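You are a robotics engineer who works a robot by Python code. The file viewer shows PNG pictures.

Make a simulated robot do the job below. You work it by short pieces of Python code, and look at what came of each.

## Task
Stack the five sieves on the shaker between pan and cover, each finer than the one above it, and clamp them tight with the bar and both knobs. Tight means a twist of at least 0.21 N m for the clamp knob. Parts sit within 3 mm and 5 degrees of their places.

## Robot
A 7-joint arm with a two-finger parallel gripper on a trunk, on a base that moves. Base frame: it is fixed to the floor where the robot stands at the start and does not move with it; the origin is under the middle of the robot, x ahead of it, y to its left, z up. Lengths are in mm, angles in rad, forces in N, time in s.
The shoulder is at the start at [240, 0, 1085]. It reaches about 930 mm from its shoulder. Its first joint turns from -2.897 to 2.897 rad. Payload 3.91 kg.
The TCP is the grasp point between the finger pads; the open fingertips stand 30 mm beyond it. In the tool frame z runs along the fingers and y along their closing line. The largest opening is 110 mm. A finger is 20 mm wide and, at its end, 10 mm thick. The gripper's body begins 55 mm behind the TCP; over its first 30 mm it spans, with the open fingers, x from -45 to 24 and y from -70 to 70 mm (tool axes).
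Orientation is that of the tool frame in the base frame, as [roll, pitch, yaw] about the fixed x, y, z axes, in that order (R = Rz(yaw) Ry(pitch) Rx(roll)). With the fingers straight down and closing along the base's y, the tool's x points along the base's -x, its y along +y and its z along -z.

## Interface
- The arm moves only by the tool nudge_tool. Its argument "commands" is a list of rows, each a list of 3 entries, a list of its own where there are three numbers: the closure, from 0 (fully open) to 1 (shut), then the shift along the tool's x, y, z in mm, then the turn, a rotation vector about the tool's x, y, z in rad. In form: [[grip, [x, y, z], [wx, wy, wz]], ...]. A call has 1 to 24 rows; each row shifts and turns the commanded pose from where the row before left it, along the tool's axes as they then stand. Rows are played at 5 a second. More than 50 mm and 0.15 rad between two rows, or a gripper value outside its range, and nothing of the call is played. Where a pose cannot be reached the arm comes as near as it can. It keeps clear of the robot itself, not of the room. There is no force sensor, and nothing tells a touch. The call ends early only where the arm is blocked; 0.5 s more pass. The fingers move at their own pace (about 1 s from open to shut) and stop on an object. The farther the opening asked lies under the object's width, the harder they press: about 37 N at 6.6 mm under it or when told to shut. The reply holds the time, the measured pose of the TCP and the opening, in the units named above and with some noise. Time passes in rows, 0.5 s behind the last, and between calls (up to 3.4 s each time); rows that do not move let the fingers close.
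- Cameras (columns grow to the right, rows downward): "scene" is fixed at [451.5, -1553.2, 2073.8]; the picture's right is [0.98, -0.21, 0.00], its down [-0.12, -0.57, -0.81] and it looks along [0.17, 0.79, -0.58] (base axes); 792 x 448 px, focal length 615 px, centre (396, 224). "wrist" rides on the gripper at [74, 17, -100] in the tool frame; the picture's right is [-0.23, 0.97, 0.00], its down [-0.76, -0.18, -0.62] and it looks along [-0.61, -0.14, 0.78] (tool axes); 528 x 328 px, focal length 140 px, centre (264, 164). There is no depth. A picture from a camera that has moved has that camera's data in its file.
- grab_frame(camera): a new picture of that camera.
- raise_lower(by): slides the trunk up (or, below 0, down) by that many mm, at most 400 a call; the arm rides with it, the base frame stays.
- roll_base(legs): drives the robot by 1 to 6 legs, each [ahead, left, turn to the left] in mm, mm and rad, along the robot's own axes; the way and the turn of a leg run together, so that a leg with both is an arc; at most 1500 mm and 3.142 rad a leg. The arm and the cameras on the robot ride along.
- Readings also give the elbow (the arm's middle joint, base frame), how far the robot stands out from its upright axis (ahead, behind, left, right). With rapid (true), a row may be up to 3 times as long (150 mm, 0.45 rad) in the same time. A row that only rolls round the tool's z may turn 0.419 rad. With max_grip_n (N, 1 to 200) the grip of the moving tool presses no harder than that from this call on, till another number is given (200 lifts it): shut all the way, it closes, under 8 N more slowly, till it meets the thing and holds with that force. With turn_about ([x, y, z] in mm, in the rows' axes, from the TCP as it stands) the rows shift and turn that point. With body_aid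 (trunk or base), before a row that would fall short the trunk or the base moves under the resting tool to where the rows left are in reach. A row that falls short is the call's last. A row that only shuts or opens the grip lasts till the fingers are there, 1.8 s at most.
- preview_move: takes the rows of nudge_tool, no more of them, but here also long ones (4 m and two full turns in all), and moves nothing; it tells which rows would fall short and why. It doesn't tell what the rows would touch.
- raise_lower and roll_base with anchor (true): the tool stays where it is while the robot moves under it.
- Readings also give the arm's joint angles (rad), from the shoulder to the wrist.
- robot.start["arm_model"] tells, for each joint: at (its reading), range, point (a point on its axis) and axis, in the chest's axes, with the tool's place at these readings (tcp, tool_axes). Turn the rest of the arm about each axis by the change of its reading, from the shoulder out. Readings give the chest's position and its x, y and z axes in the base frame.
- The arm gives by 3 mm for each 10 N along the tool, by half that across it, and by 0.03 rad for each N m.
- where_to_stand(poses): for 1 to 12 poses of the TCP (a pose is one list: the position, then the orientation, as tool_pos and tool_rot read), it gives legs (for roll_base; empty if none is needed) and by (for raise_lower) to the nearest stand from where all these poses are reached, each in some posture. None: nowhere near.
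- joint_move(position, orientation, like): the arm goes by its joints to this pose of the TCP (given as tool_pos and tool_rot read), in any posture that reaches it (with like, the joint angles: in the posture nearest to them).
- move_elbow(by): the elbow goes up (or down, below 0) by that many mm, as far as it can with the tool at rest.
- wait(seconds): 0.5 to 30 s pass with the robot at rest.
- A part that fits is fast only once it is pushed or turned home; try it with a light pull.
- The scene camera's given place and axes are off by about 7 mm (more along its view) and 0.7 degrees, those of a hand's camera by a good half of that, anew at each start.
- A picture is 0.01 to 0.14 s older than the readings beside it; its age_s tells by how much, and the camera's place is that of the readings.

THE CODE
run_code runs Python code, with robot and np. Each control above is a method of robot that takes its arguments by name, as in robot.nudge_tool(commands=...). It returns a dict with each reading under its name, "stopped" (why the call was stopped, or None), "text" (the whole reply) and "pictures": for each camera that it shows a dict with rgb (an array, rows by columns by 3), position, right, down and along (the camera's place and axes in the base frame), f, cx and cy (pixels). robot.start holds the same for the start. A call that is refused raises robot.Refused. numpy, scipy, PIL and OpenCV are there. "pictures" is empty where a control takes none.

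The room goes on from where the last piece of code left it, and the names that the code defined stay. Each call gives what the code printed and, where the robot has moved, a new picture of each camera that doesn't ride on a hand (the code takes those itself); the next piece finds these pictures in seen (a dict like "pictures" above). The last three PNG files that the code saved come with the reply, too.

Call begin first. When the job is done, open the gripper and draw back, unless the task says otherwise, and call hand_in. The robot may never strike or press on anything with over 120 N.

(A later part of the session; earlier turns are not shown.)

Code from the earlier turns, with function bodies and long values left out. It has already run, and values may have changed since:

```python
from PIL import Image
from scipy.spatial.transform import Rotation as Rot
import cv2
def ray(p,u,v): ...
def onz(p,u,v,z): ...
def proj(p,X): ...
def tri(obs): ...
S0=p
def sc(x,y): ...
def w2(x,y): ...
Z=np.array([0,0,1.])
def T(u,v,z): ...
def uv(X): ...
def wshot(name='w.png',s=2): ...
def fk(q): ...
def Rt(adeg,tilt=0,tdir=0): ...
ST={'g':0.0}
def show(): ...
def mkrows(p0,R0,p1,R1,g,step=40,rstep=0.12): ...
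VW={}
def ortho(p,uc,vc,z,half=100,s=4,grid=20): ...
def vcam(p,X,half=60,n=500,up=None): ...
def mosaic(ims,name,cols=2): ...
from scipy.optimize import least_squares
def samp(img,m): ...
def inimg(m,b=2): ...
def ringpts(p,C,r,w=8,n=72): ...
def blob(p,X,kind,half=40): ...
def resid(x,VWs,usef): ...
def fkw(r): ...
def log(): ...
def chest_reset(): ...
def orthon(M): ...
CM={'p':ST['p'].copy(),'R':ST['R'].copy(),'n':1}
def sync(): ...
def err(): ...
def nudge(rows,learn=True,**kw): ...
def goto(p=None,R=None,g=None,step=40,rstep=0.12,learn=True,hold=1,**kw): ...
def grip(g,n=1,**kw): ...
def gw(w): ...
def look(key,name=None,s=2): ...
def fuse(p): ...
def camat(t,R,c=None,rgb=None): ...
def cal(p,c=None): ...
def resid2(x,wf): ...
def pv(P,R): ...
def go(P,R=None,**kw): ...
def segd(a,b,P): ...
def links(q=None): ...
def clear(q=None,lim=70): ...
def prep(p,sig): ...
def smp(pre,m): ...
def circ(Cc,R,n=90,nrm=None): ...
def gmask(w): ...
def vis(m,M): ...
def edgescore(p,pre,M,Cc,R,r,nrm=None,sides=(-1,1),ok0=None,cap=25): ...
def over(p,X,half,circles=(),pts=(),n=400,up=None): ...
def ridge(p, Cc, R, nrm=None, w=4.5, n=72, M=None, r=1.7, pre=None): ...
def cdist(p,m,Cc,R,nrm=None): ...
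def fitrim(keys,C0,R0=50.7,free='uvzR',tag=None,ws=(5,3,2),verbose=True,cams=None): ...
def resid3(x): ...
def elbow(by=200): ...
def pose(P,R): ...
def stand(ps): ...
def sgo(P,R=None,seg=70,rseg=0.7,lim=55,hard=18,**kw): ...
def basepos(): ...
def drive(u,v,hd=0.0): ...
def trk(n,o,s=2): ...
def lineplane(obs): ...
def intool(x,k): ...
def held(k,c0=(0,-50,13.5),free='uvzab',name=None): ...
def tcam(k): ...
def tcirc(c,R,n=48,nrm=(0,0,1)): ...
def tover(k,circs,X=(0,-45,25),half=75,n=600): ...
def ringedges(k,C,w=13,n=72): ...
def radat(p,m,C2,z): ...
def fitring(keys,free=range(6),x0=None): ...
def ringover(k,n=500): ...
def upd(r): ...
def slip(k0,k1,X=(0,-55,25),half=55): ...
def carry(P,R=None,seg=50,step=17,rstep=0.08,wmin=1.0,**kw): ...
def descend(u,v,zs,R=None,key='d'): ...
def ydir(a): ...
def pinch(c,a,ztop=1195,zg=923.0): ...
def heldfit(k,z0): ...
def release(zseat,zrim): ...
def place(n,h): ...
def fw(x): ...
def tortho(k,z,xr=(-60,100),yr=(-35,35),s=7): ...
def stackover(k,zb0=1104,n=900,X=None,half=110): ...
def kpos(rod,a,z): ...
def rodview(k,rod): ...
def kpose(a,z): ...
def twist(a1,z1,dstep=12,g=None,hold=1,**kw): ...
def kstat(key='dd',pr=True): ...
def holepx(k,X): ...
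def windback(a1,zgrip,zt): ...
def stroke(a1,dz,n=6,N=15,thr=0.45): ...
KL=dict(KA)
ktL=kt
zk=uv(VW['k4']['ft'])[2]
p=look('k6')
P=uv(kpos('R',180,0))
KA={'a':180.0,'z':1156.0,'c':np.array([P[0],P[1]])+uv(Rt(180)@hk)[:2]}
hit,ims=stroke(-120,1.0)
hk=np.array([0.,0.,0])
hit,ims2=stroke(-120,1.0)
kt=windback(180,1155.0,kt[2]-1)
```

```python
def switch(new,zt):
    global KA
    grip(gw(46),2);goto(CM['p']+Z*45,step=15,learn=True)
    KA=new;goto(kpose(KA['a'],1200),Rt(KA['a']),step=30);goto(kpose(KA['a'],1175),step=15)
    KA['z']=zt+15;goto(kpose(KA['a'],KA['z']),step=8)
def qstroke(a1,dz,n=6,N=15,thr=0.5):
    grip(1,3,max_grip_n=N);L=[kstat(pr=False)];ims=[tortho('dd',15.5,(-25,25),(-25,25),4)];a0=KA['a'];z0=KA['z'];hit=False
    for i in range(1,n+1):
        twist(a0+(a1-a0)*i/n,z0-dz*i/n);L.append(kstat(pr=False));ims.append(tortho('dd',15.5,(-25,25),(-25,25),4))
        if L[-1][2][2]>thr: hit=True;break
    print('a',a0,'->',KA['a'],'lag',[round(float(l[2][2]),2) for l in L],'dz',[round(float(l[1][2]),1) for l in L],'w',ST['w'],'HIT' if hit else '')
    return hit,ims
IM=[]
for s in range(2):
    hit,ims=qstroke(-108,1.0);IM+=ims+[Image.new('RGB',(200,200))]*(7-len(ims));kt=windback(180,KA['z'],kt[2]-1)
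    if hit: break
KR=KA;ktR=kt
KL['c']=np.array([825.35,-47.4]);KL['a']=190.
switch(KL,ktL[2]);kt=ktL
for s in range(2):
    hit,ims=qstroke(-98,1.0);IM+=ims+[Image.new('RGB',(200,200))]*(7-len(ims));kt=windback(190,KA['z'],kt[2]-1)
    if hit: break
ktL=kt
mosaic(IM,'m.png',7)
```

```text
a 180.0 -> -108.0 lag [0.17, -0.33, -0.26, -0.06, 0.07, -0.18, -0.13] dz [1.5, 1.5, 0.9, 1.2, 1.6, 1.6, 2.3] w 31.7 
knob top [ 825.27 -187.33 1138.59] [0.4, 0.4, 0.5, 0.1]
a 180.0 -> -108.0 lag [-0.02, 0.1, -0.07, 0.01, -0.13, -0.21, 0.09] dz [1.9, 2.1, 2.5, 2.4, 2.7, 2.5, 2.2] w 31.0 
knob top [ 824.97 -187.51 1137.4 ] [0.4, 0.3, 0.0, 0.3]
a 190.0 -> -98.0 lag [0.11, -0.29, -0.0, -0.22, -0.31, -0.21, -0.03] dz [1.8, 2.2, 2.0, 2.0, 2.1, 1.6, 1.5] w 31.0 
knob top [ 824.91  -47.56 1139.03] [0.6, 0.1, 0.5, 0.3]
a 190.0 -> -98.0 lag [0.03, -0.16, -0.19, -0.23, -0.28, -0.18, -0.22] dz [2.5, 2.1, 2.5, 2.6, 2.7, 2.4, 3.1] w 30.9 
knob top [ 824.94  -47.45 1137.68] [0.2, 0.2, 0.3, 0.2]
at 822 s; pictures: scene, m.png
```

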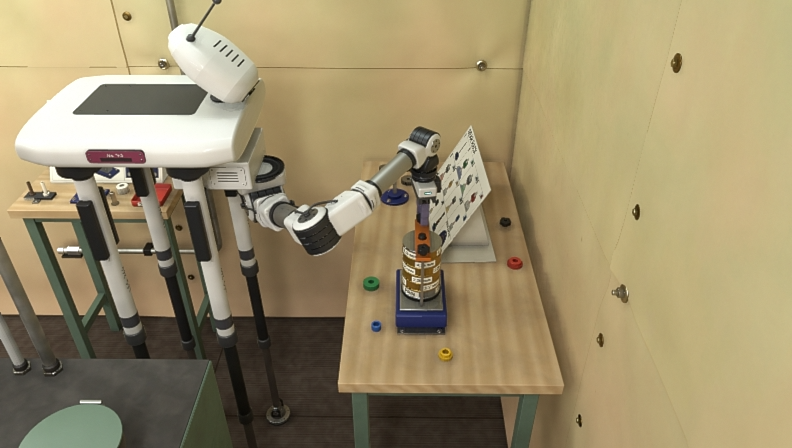

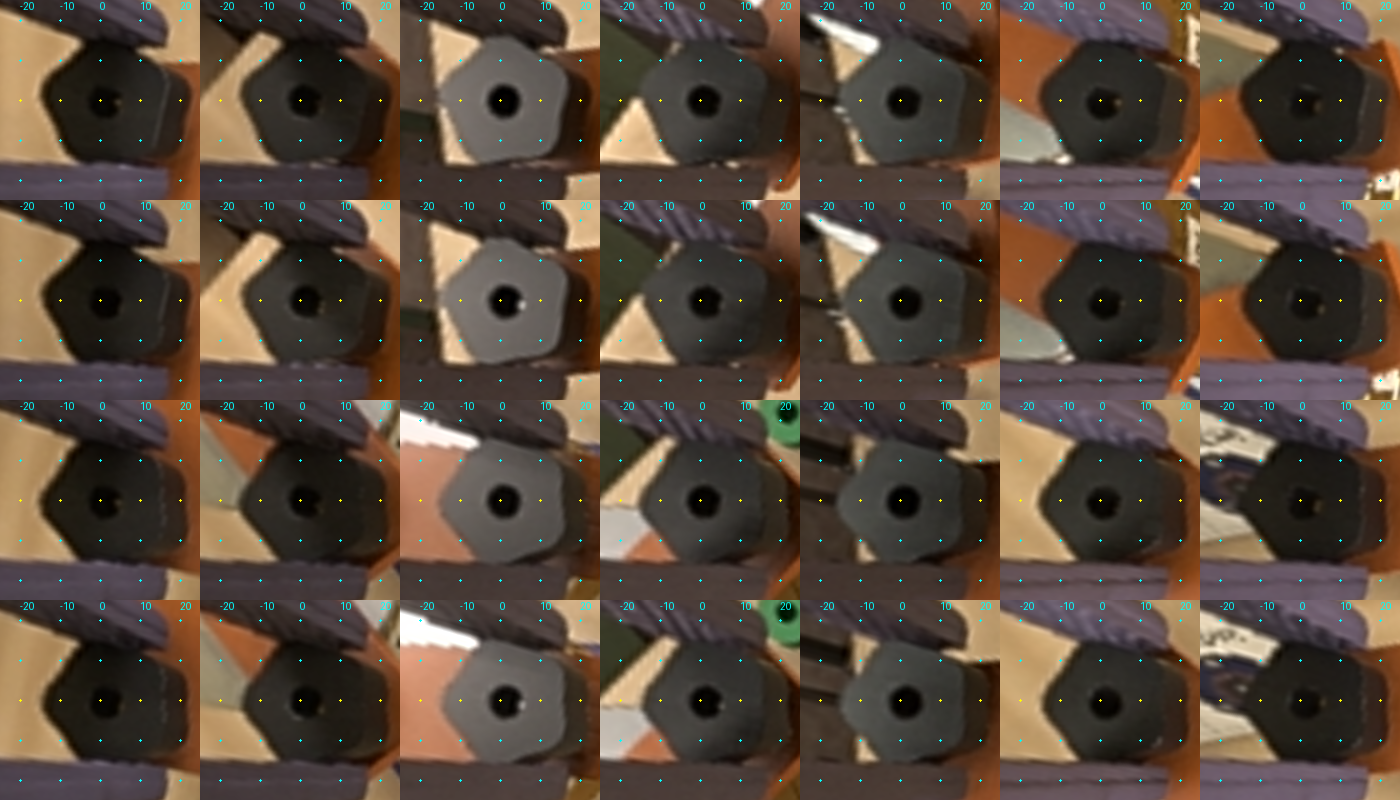

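```python
def resync(n=3):
    for i in range(n):
        CM['n']=min(CM['n'],2);goto(kpose(KA['a'],KA['z']+(3 if i%2 else 0)),Rt(KA['a']),step=5)
KA['z']=ktL[2]+15;resync()
IM=[]
hit,ims=qstroke(-98,1.0,n=12);IM+=ims+[Image.new('RGB',(200,200))]*(14-len(ims));kt=ktL=windback(190,KA['z'],ktL[2]-1)
KL=KA;switch(KR,ktR[2]);resync()
hit,ims=qstroke(-108,1.0,n=12);IM+=ims+[Image.new('RGB',(200,200))]*(14-len(ims));kt=ktR=windback(180,KA['z'],ktR[2]-1)
mosaic(IM,'m.png',7)
```

```text
a 190.0 -> -98.0 lag [-0.03, -0.13, -0.14, -0.08, -0.19, -0.1, -0.1, -0.17, -0.07, -0.14, -0.02, 0.08, -0.08] dz [0.2, 1.1, 1.1, 0.7, 0.7, 0.2, 0.3, 0.8, 0.5, 1.2, 0.7, 0.1, 0.9] w 31.0 
knob top [ 825.24  -47.31 1136.18] [0.3, 0.3, 0.3, 0.1]
a 180.0 -> -108.0 lag [0.05, -0.14, -0.29, -0.21, -0.16, -0.28, -0.18, -0.21, -0.16, -0.13, -0.16, -0.25, 0.0] dz [0.9, 1.4, 1.6, 1.7, 1.3, 1.7, 1.1, 1.1, 1.1, 0.4, 1.2, 0.9, 1.2] w 30.8 
knob top [ 825.12 -187.15 1135.99] [0.4, 0.4, 0.3, 0.6]
at 868 s; pictures: scene, m.png
```

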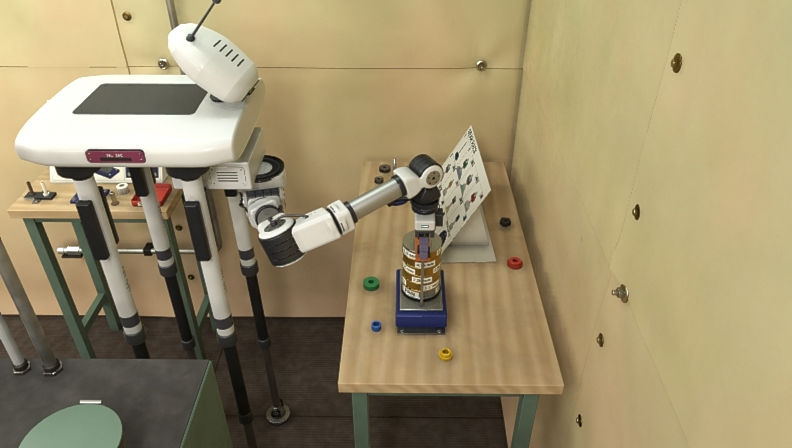

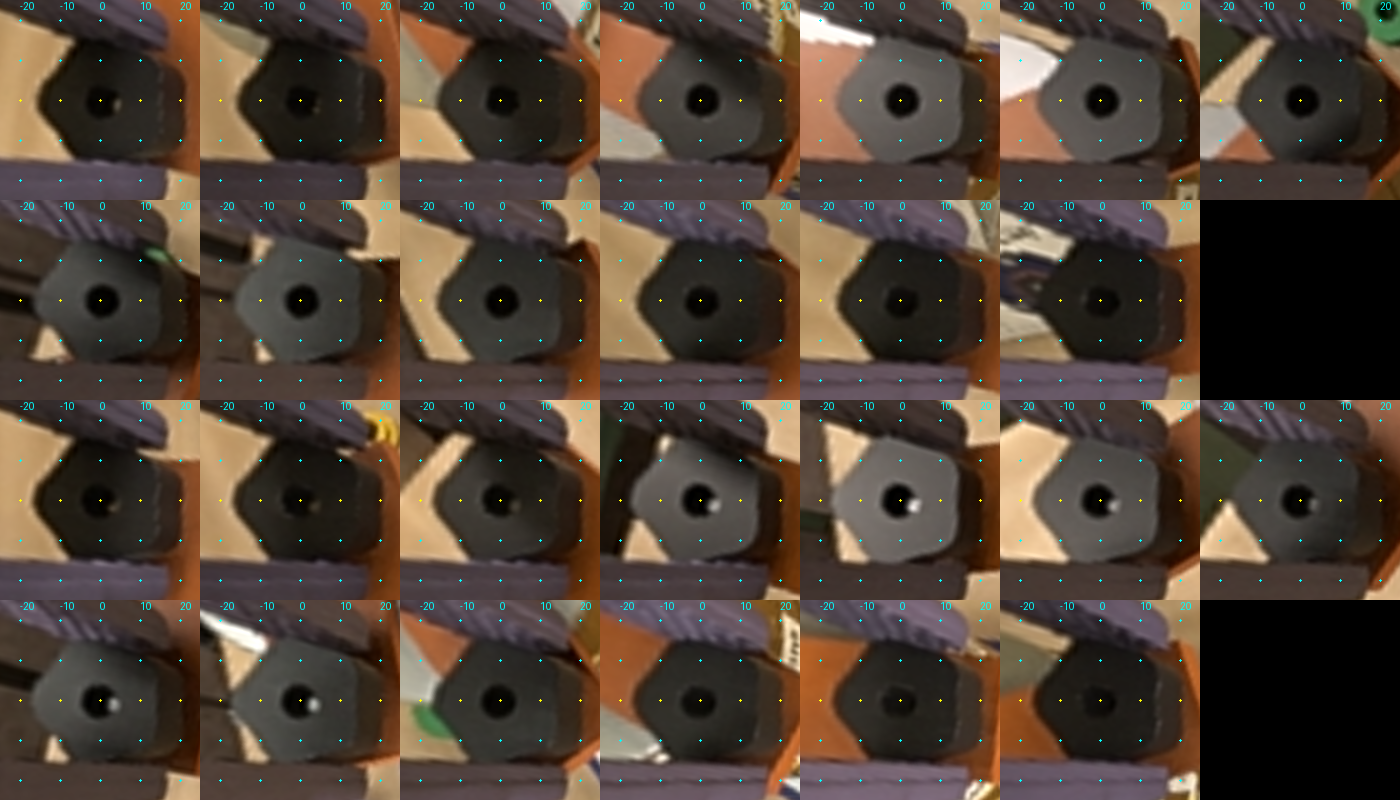

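```python
IM=[]
hit,ims=qstroke(36,0.5,n=6);IM+=ims+[Image.new('RGB',(200,200))]*(7-len(ims));kt=ktR=windback(180,KA['z'],ktR[2]-.5)
KR=KA;switch(KL,ktL[2]);resync()
hit,ims=qstroke(46,0.5,n=6);IM+=ims+[Image.new('RGB',(200,200))]*(7-len(ims));kt=ktL=windback(190,KA['z'],ktL[2]-.5)
mosaic(IM,'m.png',7)
```

```text
a 180.0 -> 36.0 lag [-0.02, 0.2, -0.11, 0.27, 0.17, -0.0, -0.03] dz [1.2, 1.4, 1.3, 1.4, 1.7, 1.5, 3.2] w 31.2 
knob top [ 825.26 -187.27 1136.41] [0.1, 0.2, 0.3, 0.2]
a 190.0 -> 46.0 lag [-0.08, 0.31, 0.49, 0.33, 0.43, 0.34, 0.56] dz [-0.1, -0.5, 0.3, 0.3, -0.0, 0.5, 0.4] w 31.2 HIT
knob top [ 825.19  -47.43 1136.03] [0.2, 0.4, 0.4, 0.1]
at 900 s; pictures: scene, m.png
```

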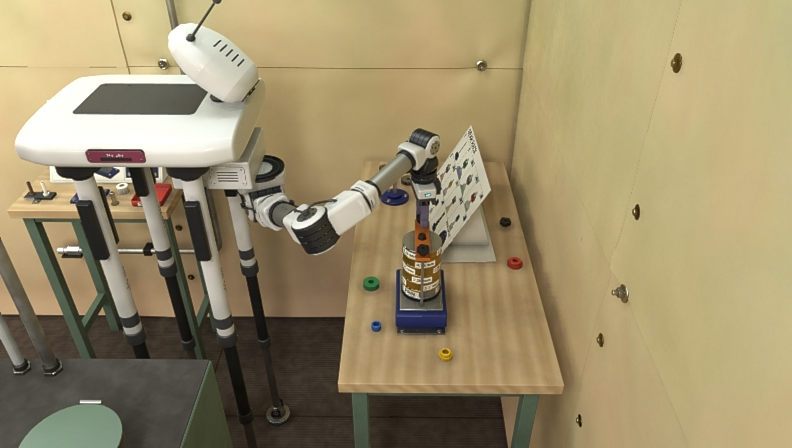

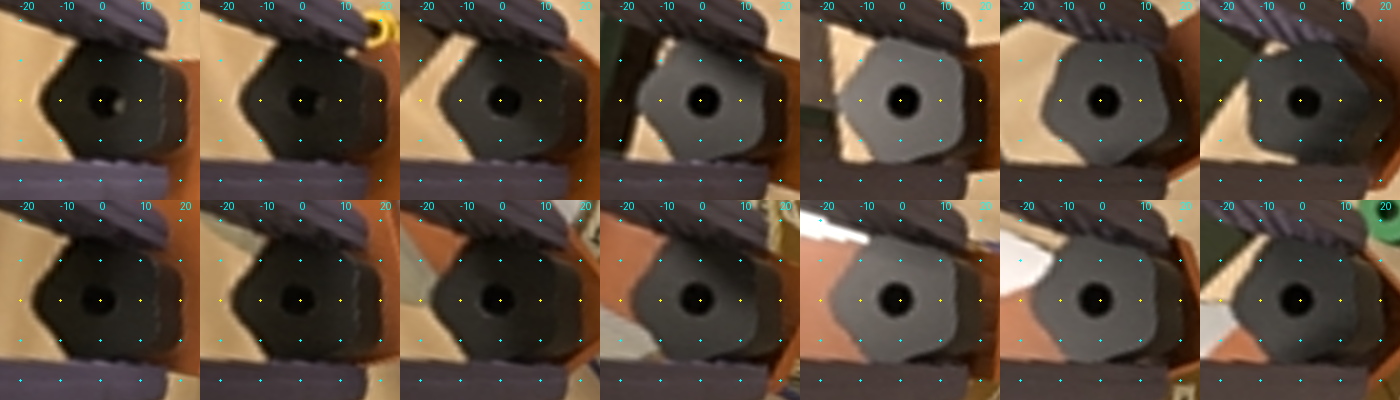

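```python
def lobephase(k):
    c=tcam(k);pre=prep(c,0.3);best=(-1,0)
    th=np.radians(np.arange(125,236,3.))
    for dx in np.arange(-1.5,1.6,0.5):
        ph=np.radians(np.arange(0,72,1.))[:,None];r=15.45+1.15*np.cos(5*(th[None]-ph))
        def at(rr): return smp(pre,proj(c,np.stack([dx+rr*np.cos(th),0.2+rr*np.sin(th),np.full_like(rr,15.5)],-1))).mean(-1)
        s=np.tanh((at(r+0.6)-at(r-0.6))/40).sum(1);j=s.argmax()
        if s[j]>best[0]: best=(s[j],j)
    return int(best[1])
def imgrot(k0,k1):
    a=cv2.cvtColor(VW[k0]['rgb'],cv2.COLOR_RGB2GRAY);b=cv2.cvtColor(VW[k1]['rgb'],cv2.COLOR_RGB2GRAY)
    M=(~(gmask(32)|gmask(46))).astype(np.uint8);M[160:]=0;M[125:,215:310]=0;M=cv2.erode(M,np.ones((11,11),np.uint8))
    c=cal(VW[k0]);p0=cv2.goodFeaturesToTrack(a,200,0.01,5,mask=M)
    p1,st,_=cv2.calcOpticalFlowPyrLK(a,b,p0,None,winSize=(13,13),maxLevel=2);ok=st[:,0]>0
    D=lambda m:np.array([ray(c,x+.5,y+.5)[1] for x,y in m[ok,0]]);d0,d1=D(p0),D(p1)
    X0=c['position']+d0*((880-c['position'][2])/d0[:,2])[:,None];q=uv(X0)
    good=(q[:,0]>630)&(q[:,0]<1170)&(q[:,1]>-400)&(q[:,1]<60)&(d0[:,2]<0)
    X0,d1=X0[good],d1[good];ax=VW[k0]['ft']
    def f(x):
        Rr=Rot.from_rotvec(x[:3]).as_matrix();o=ax+Rr@(c['position']-ax)
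        e=X0-o;e/=np.linalg.norm(e,axis=1)[:,None];return (e-d1@Rr.T).ravel()*140
    o=least_squares(f,np.zeros(3),loss='cauchy',f_scale=0.15);return round(float(np.degrees(o.x[2])),2),int(good.sum())
def tighten(n,da,N=200,lim=0.85):
    grip(1,4,max_grip_n=N);z,e,er0=kstat(pr=False);ph0=lobephase('dd');ims=[tortho('dd',15.5,(-25,25),(-25,25),4)];print('start lag',er0[2].round(2),'phase',ph0,'w',ST['w'])
    for i in range(n):
        twist(KA['a']-da,KA['z'],dstep=2);z,e,er=kstat(pr=False);ph=lobephase('dd');sl=(ph0-ph+36)%72-36
        print(KA['a'],'lag',(er[2]-er0[2]).round(2),'slip',sl,'w',ST['w'],e.round(1));ims.append(tortho('dd',15.5,(-25,25),(-25,25),4))
        if er[2]-er0[2]>lim or abs(sl)>6: break
    upd(robot.wait(seconds=0.5));look('ld');j0=ST['q'][6];grip(gw(44),3);look('ul');r=imgrot('ld','ul')
    print('spring-back deg',r,'J7',round(np.degrees(ST['q'][6]-j0),2),'=> N m',round(-np.radians(r[0])/0.03,2));return ims
ims=tighten(12,6)
mosaic(ims,'m.png',7)
```

```text
start lag 0.14 phase 32 w 30.7
184.0 lag 0.32 slip 0 w 30.7 [0.  0.3 1.3]
178.0 lag 0.51 slip 0 w 30.7 [-0.1  0.   1.3]
172.0 lag 0.55 slip 0 w 30.7 [-0.2  0.5  1. ]
166.0 lag 0.91 slip 6 w 31.3 [0.1 0.4 0.9]
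spring-back deg (-0.81, 54) J7 0.97 => N m 0.47
at 907 s; pictures: scene, m.png
```

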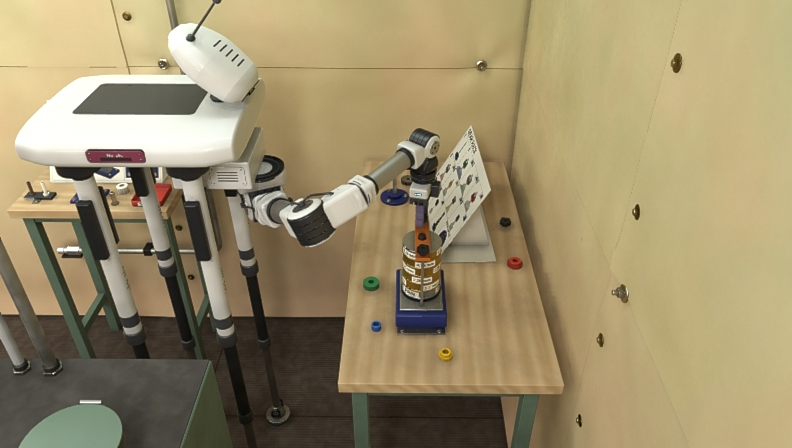

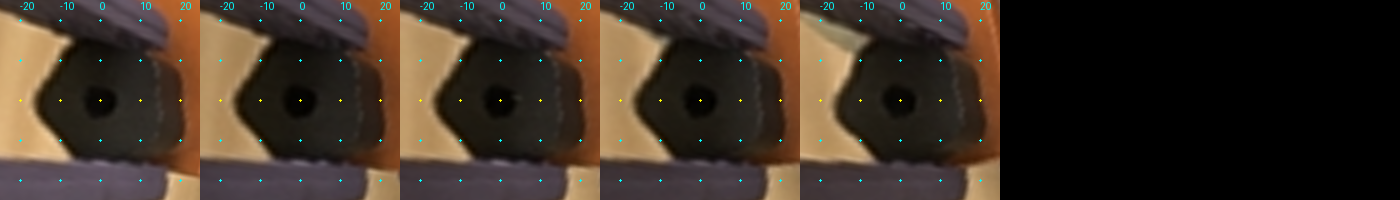

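```python
KL=KA;KR['a']=170.;switch(KR,ktR[2]);resync()
ims=tighten(14,6)
mosaic(ims,'m.png',7)
```

```text
start lag -0.16 phase 58 w 31.6
164.0 lag 0.55 slip 5 w 32.1 [0.5 0.5 0.8]
158.0 lag 0.34 slip 11 w 31.6 [0.4 0.4 0.3]
spring-back deg (-0.5, 61) J7 0.46 => N m 0.29
at 919 s; pictures: scene, m.png
```

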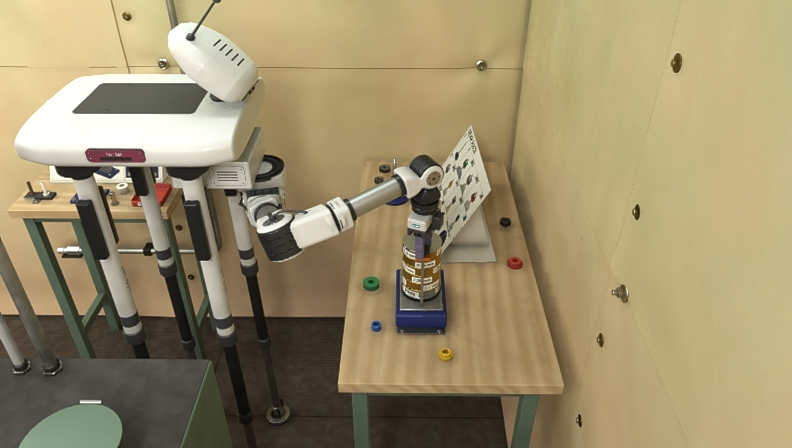

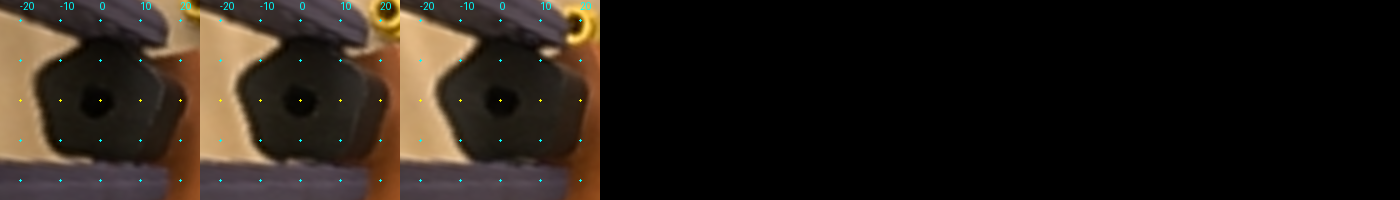

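```python
twist(KA['a']-12,KA['z'],dstep=6)
ims=tighten(6,4)
mosaic(ims,'m.png',7)
```

```text
start lag -0.15 phase 35 w 30.7
142.0 lag 1.41 slip 2 w 30.7 [0.  0.5 0.5]
spring-back deg (-1.44, 50) J7 1.38 => N m 0.84
at 924 s; pictures: scene, m.png
```

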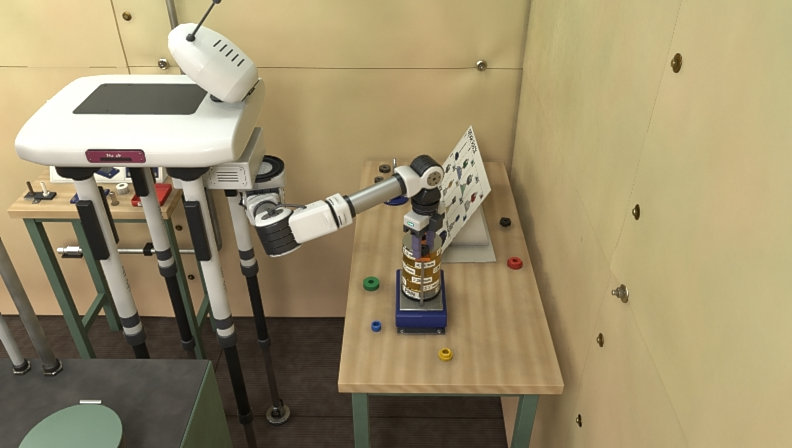

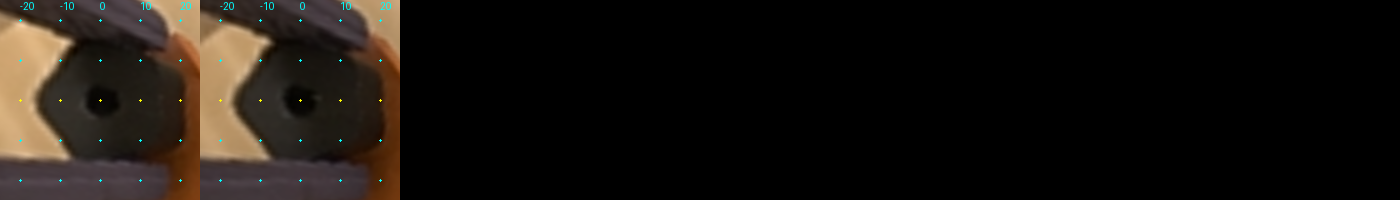

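```python
KR=KA;KL['a']=175.;switch(KL,ktL[2]);resync()
ims=tighten(8,2,lim=0.7)
mosaic(ims,'m.png',7)
```

```text
start lag 0.05 phase 34 w 30.5
173.0 lag 1.29 slip 0 w 30.5 [ 0.8 -0.2  0.7]
spring-back deg (-1.26, 56) J7 1.38 => N m 0.73
at 934 s; pictures: scene, m.png
```

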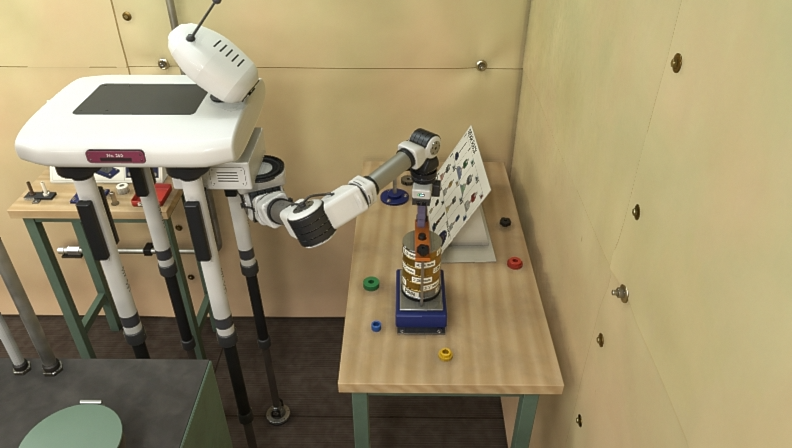

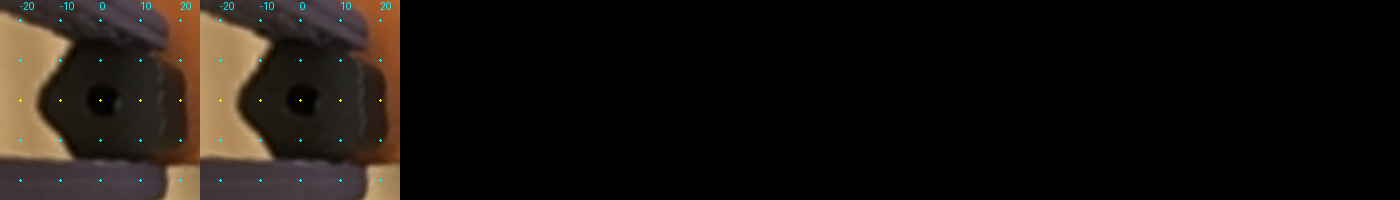

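```python
goto(CM['p']+Z*50,step=15);grip(0,2)
sgo(T(760,-118,1195),Rt(180));sgo(T(750,-118,1165),Rt(180,40,0));show();look('s1')
ok=sgo(T(755,-118,1165),Rt(180,55,0));show();look('s2','w1.png')
mosaic([stackover('s1',1104.5,700),vcam(cal(VW['s2']),T(825,-117,1085),110,700)['rgb']],'m.png')
```

```text
uvz [ 750.1 -117.9 1164.8] a 179.7 zdir [ 0.646 -0.004 -0.764] w 109.8 q [ 1.67  1.62 -0.97  2.47 -1.59  1.43 -2.29] elb [ 387. -362. 1191.] stop None t 940.7
PREVIEW would fall short: row 1 (row 1: joint 4 at its end (1 is at the shoulder); short by 1.0 mm and 0.07 rad; the last pose is in reach with the trunk moved by -50.0 mm; with body_aid the robot looks for a place from which the rows are in reach)
uvz [ 750.1 -117.9 1164.8] a 179.7 zdir [ 0.646 -0.004 -0.764] w 109.8 q [ 1.67  1.62 -0.97  2.47 -1.59  1.43 -2.29] elb [ 387. -362. 1191.] stop None t 940.7
at 941 s; pictures: scene, w1.png, m.png
```

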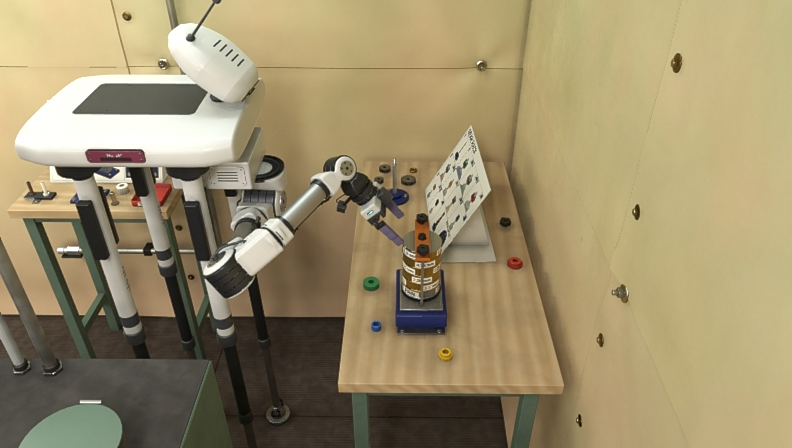

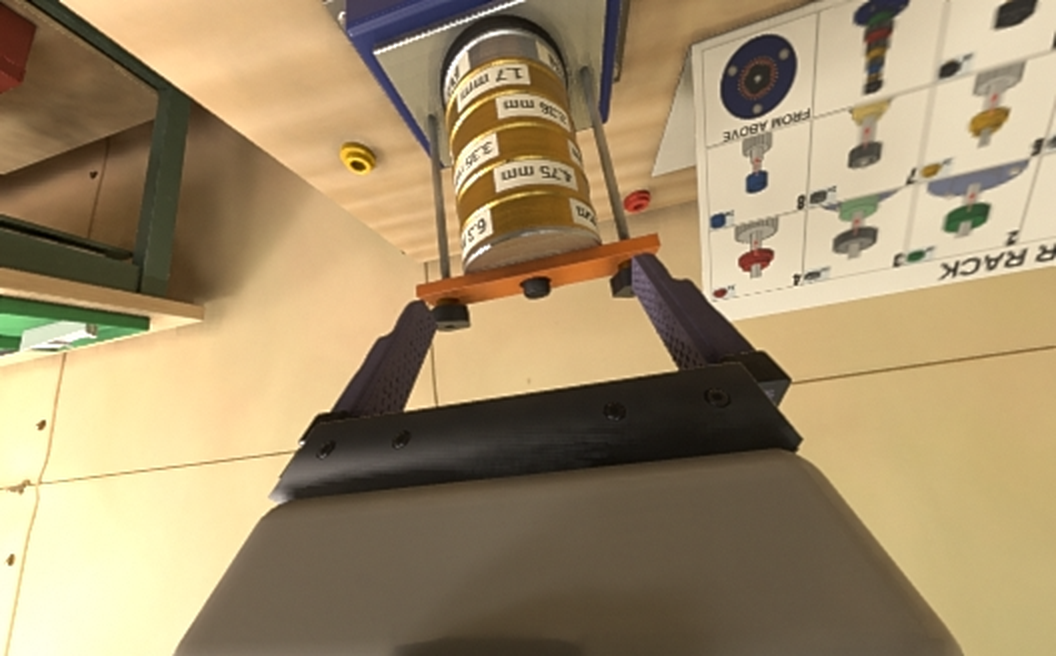

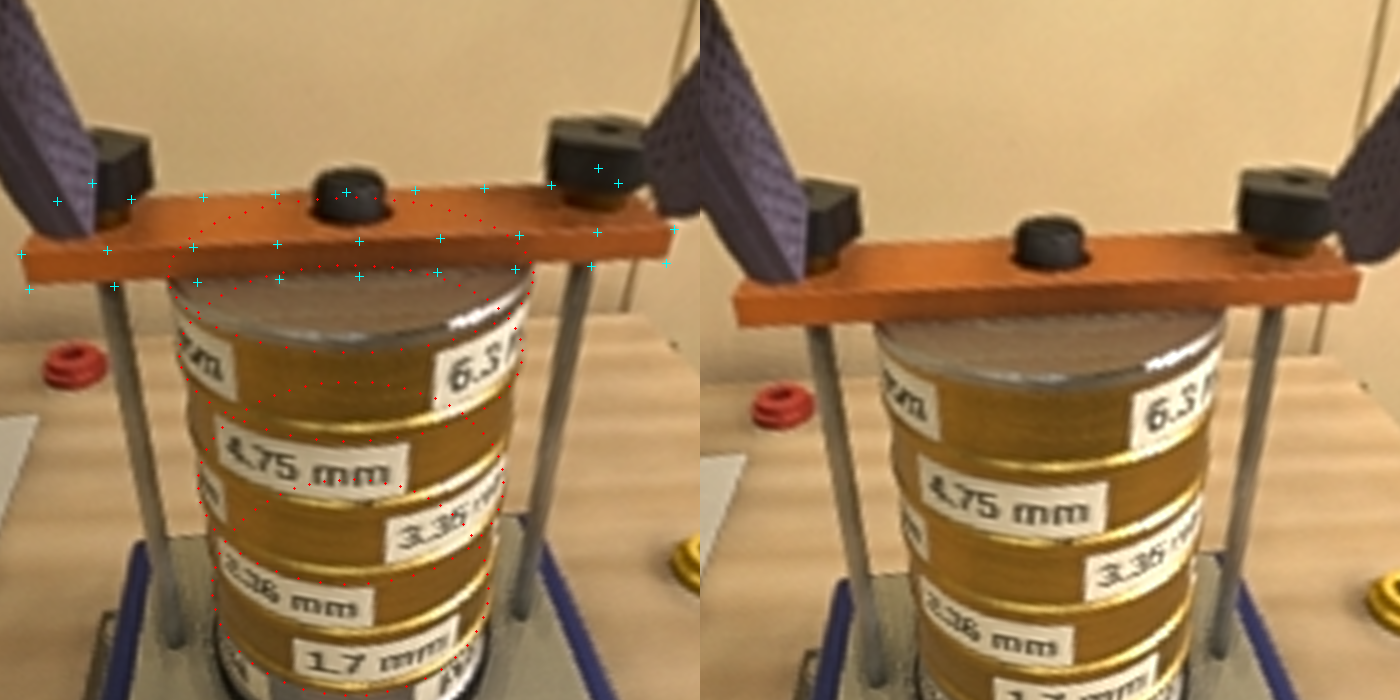

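```python
sgo(T(680,60,1260),Rt(170));show()
S1=robot.grab_frame(camera='scene')['pictures']['scene']
robot.roll_base(legs=[[-100,0,0]])
S1=robot.grab_frame(camera='scene')['pictures']['scene']
mosaic([Image.fromarray(s['rgb']).crop((330,120,580,400)).resize((750,840),Image.LANCZOS) for s in(S0,S1)],'m.png')
```

```text
uvz [ 678.7   59.9 1259.6] a 169.8 zdir [ 0.    -0.002 -1.   ] w 109.8 q [ 1.11  2.09 -0.89  2.07 -0.77  1.82 -1.7 ] elb [ 551. -262. 1354.] stop None t 944.0
at 946 s; pictures: scene, m.png
```

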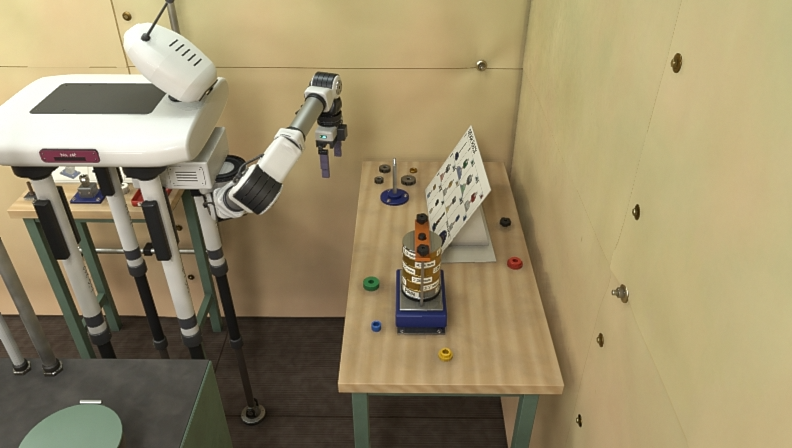

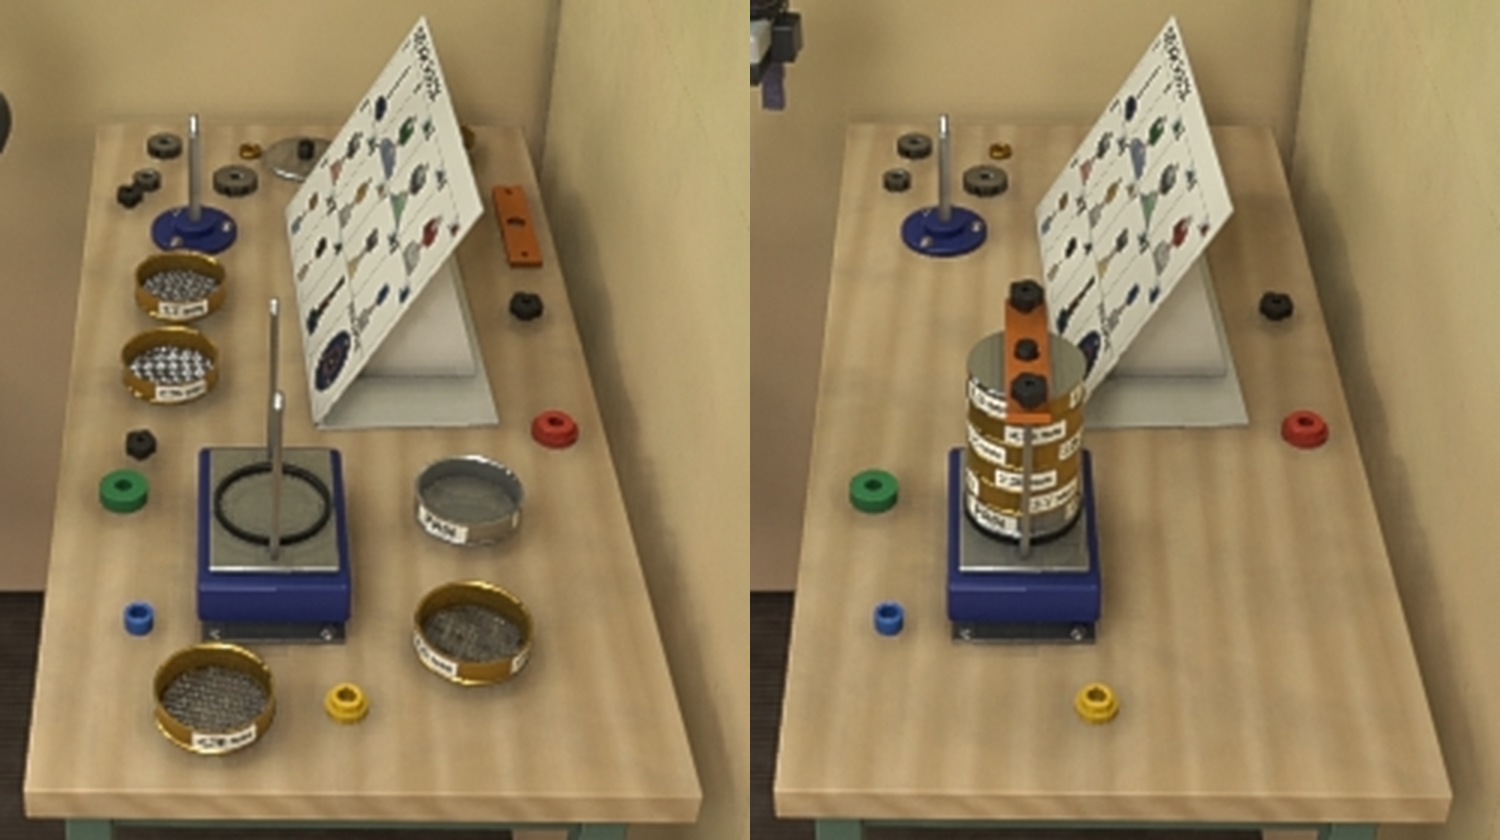

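Request:
hand_in()

```text
Handed in.
```

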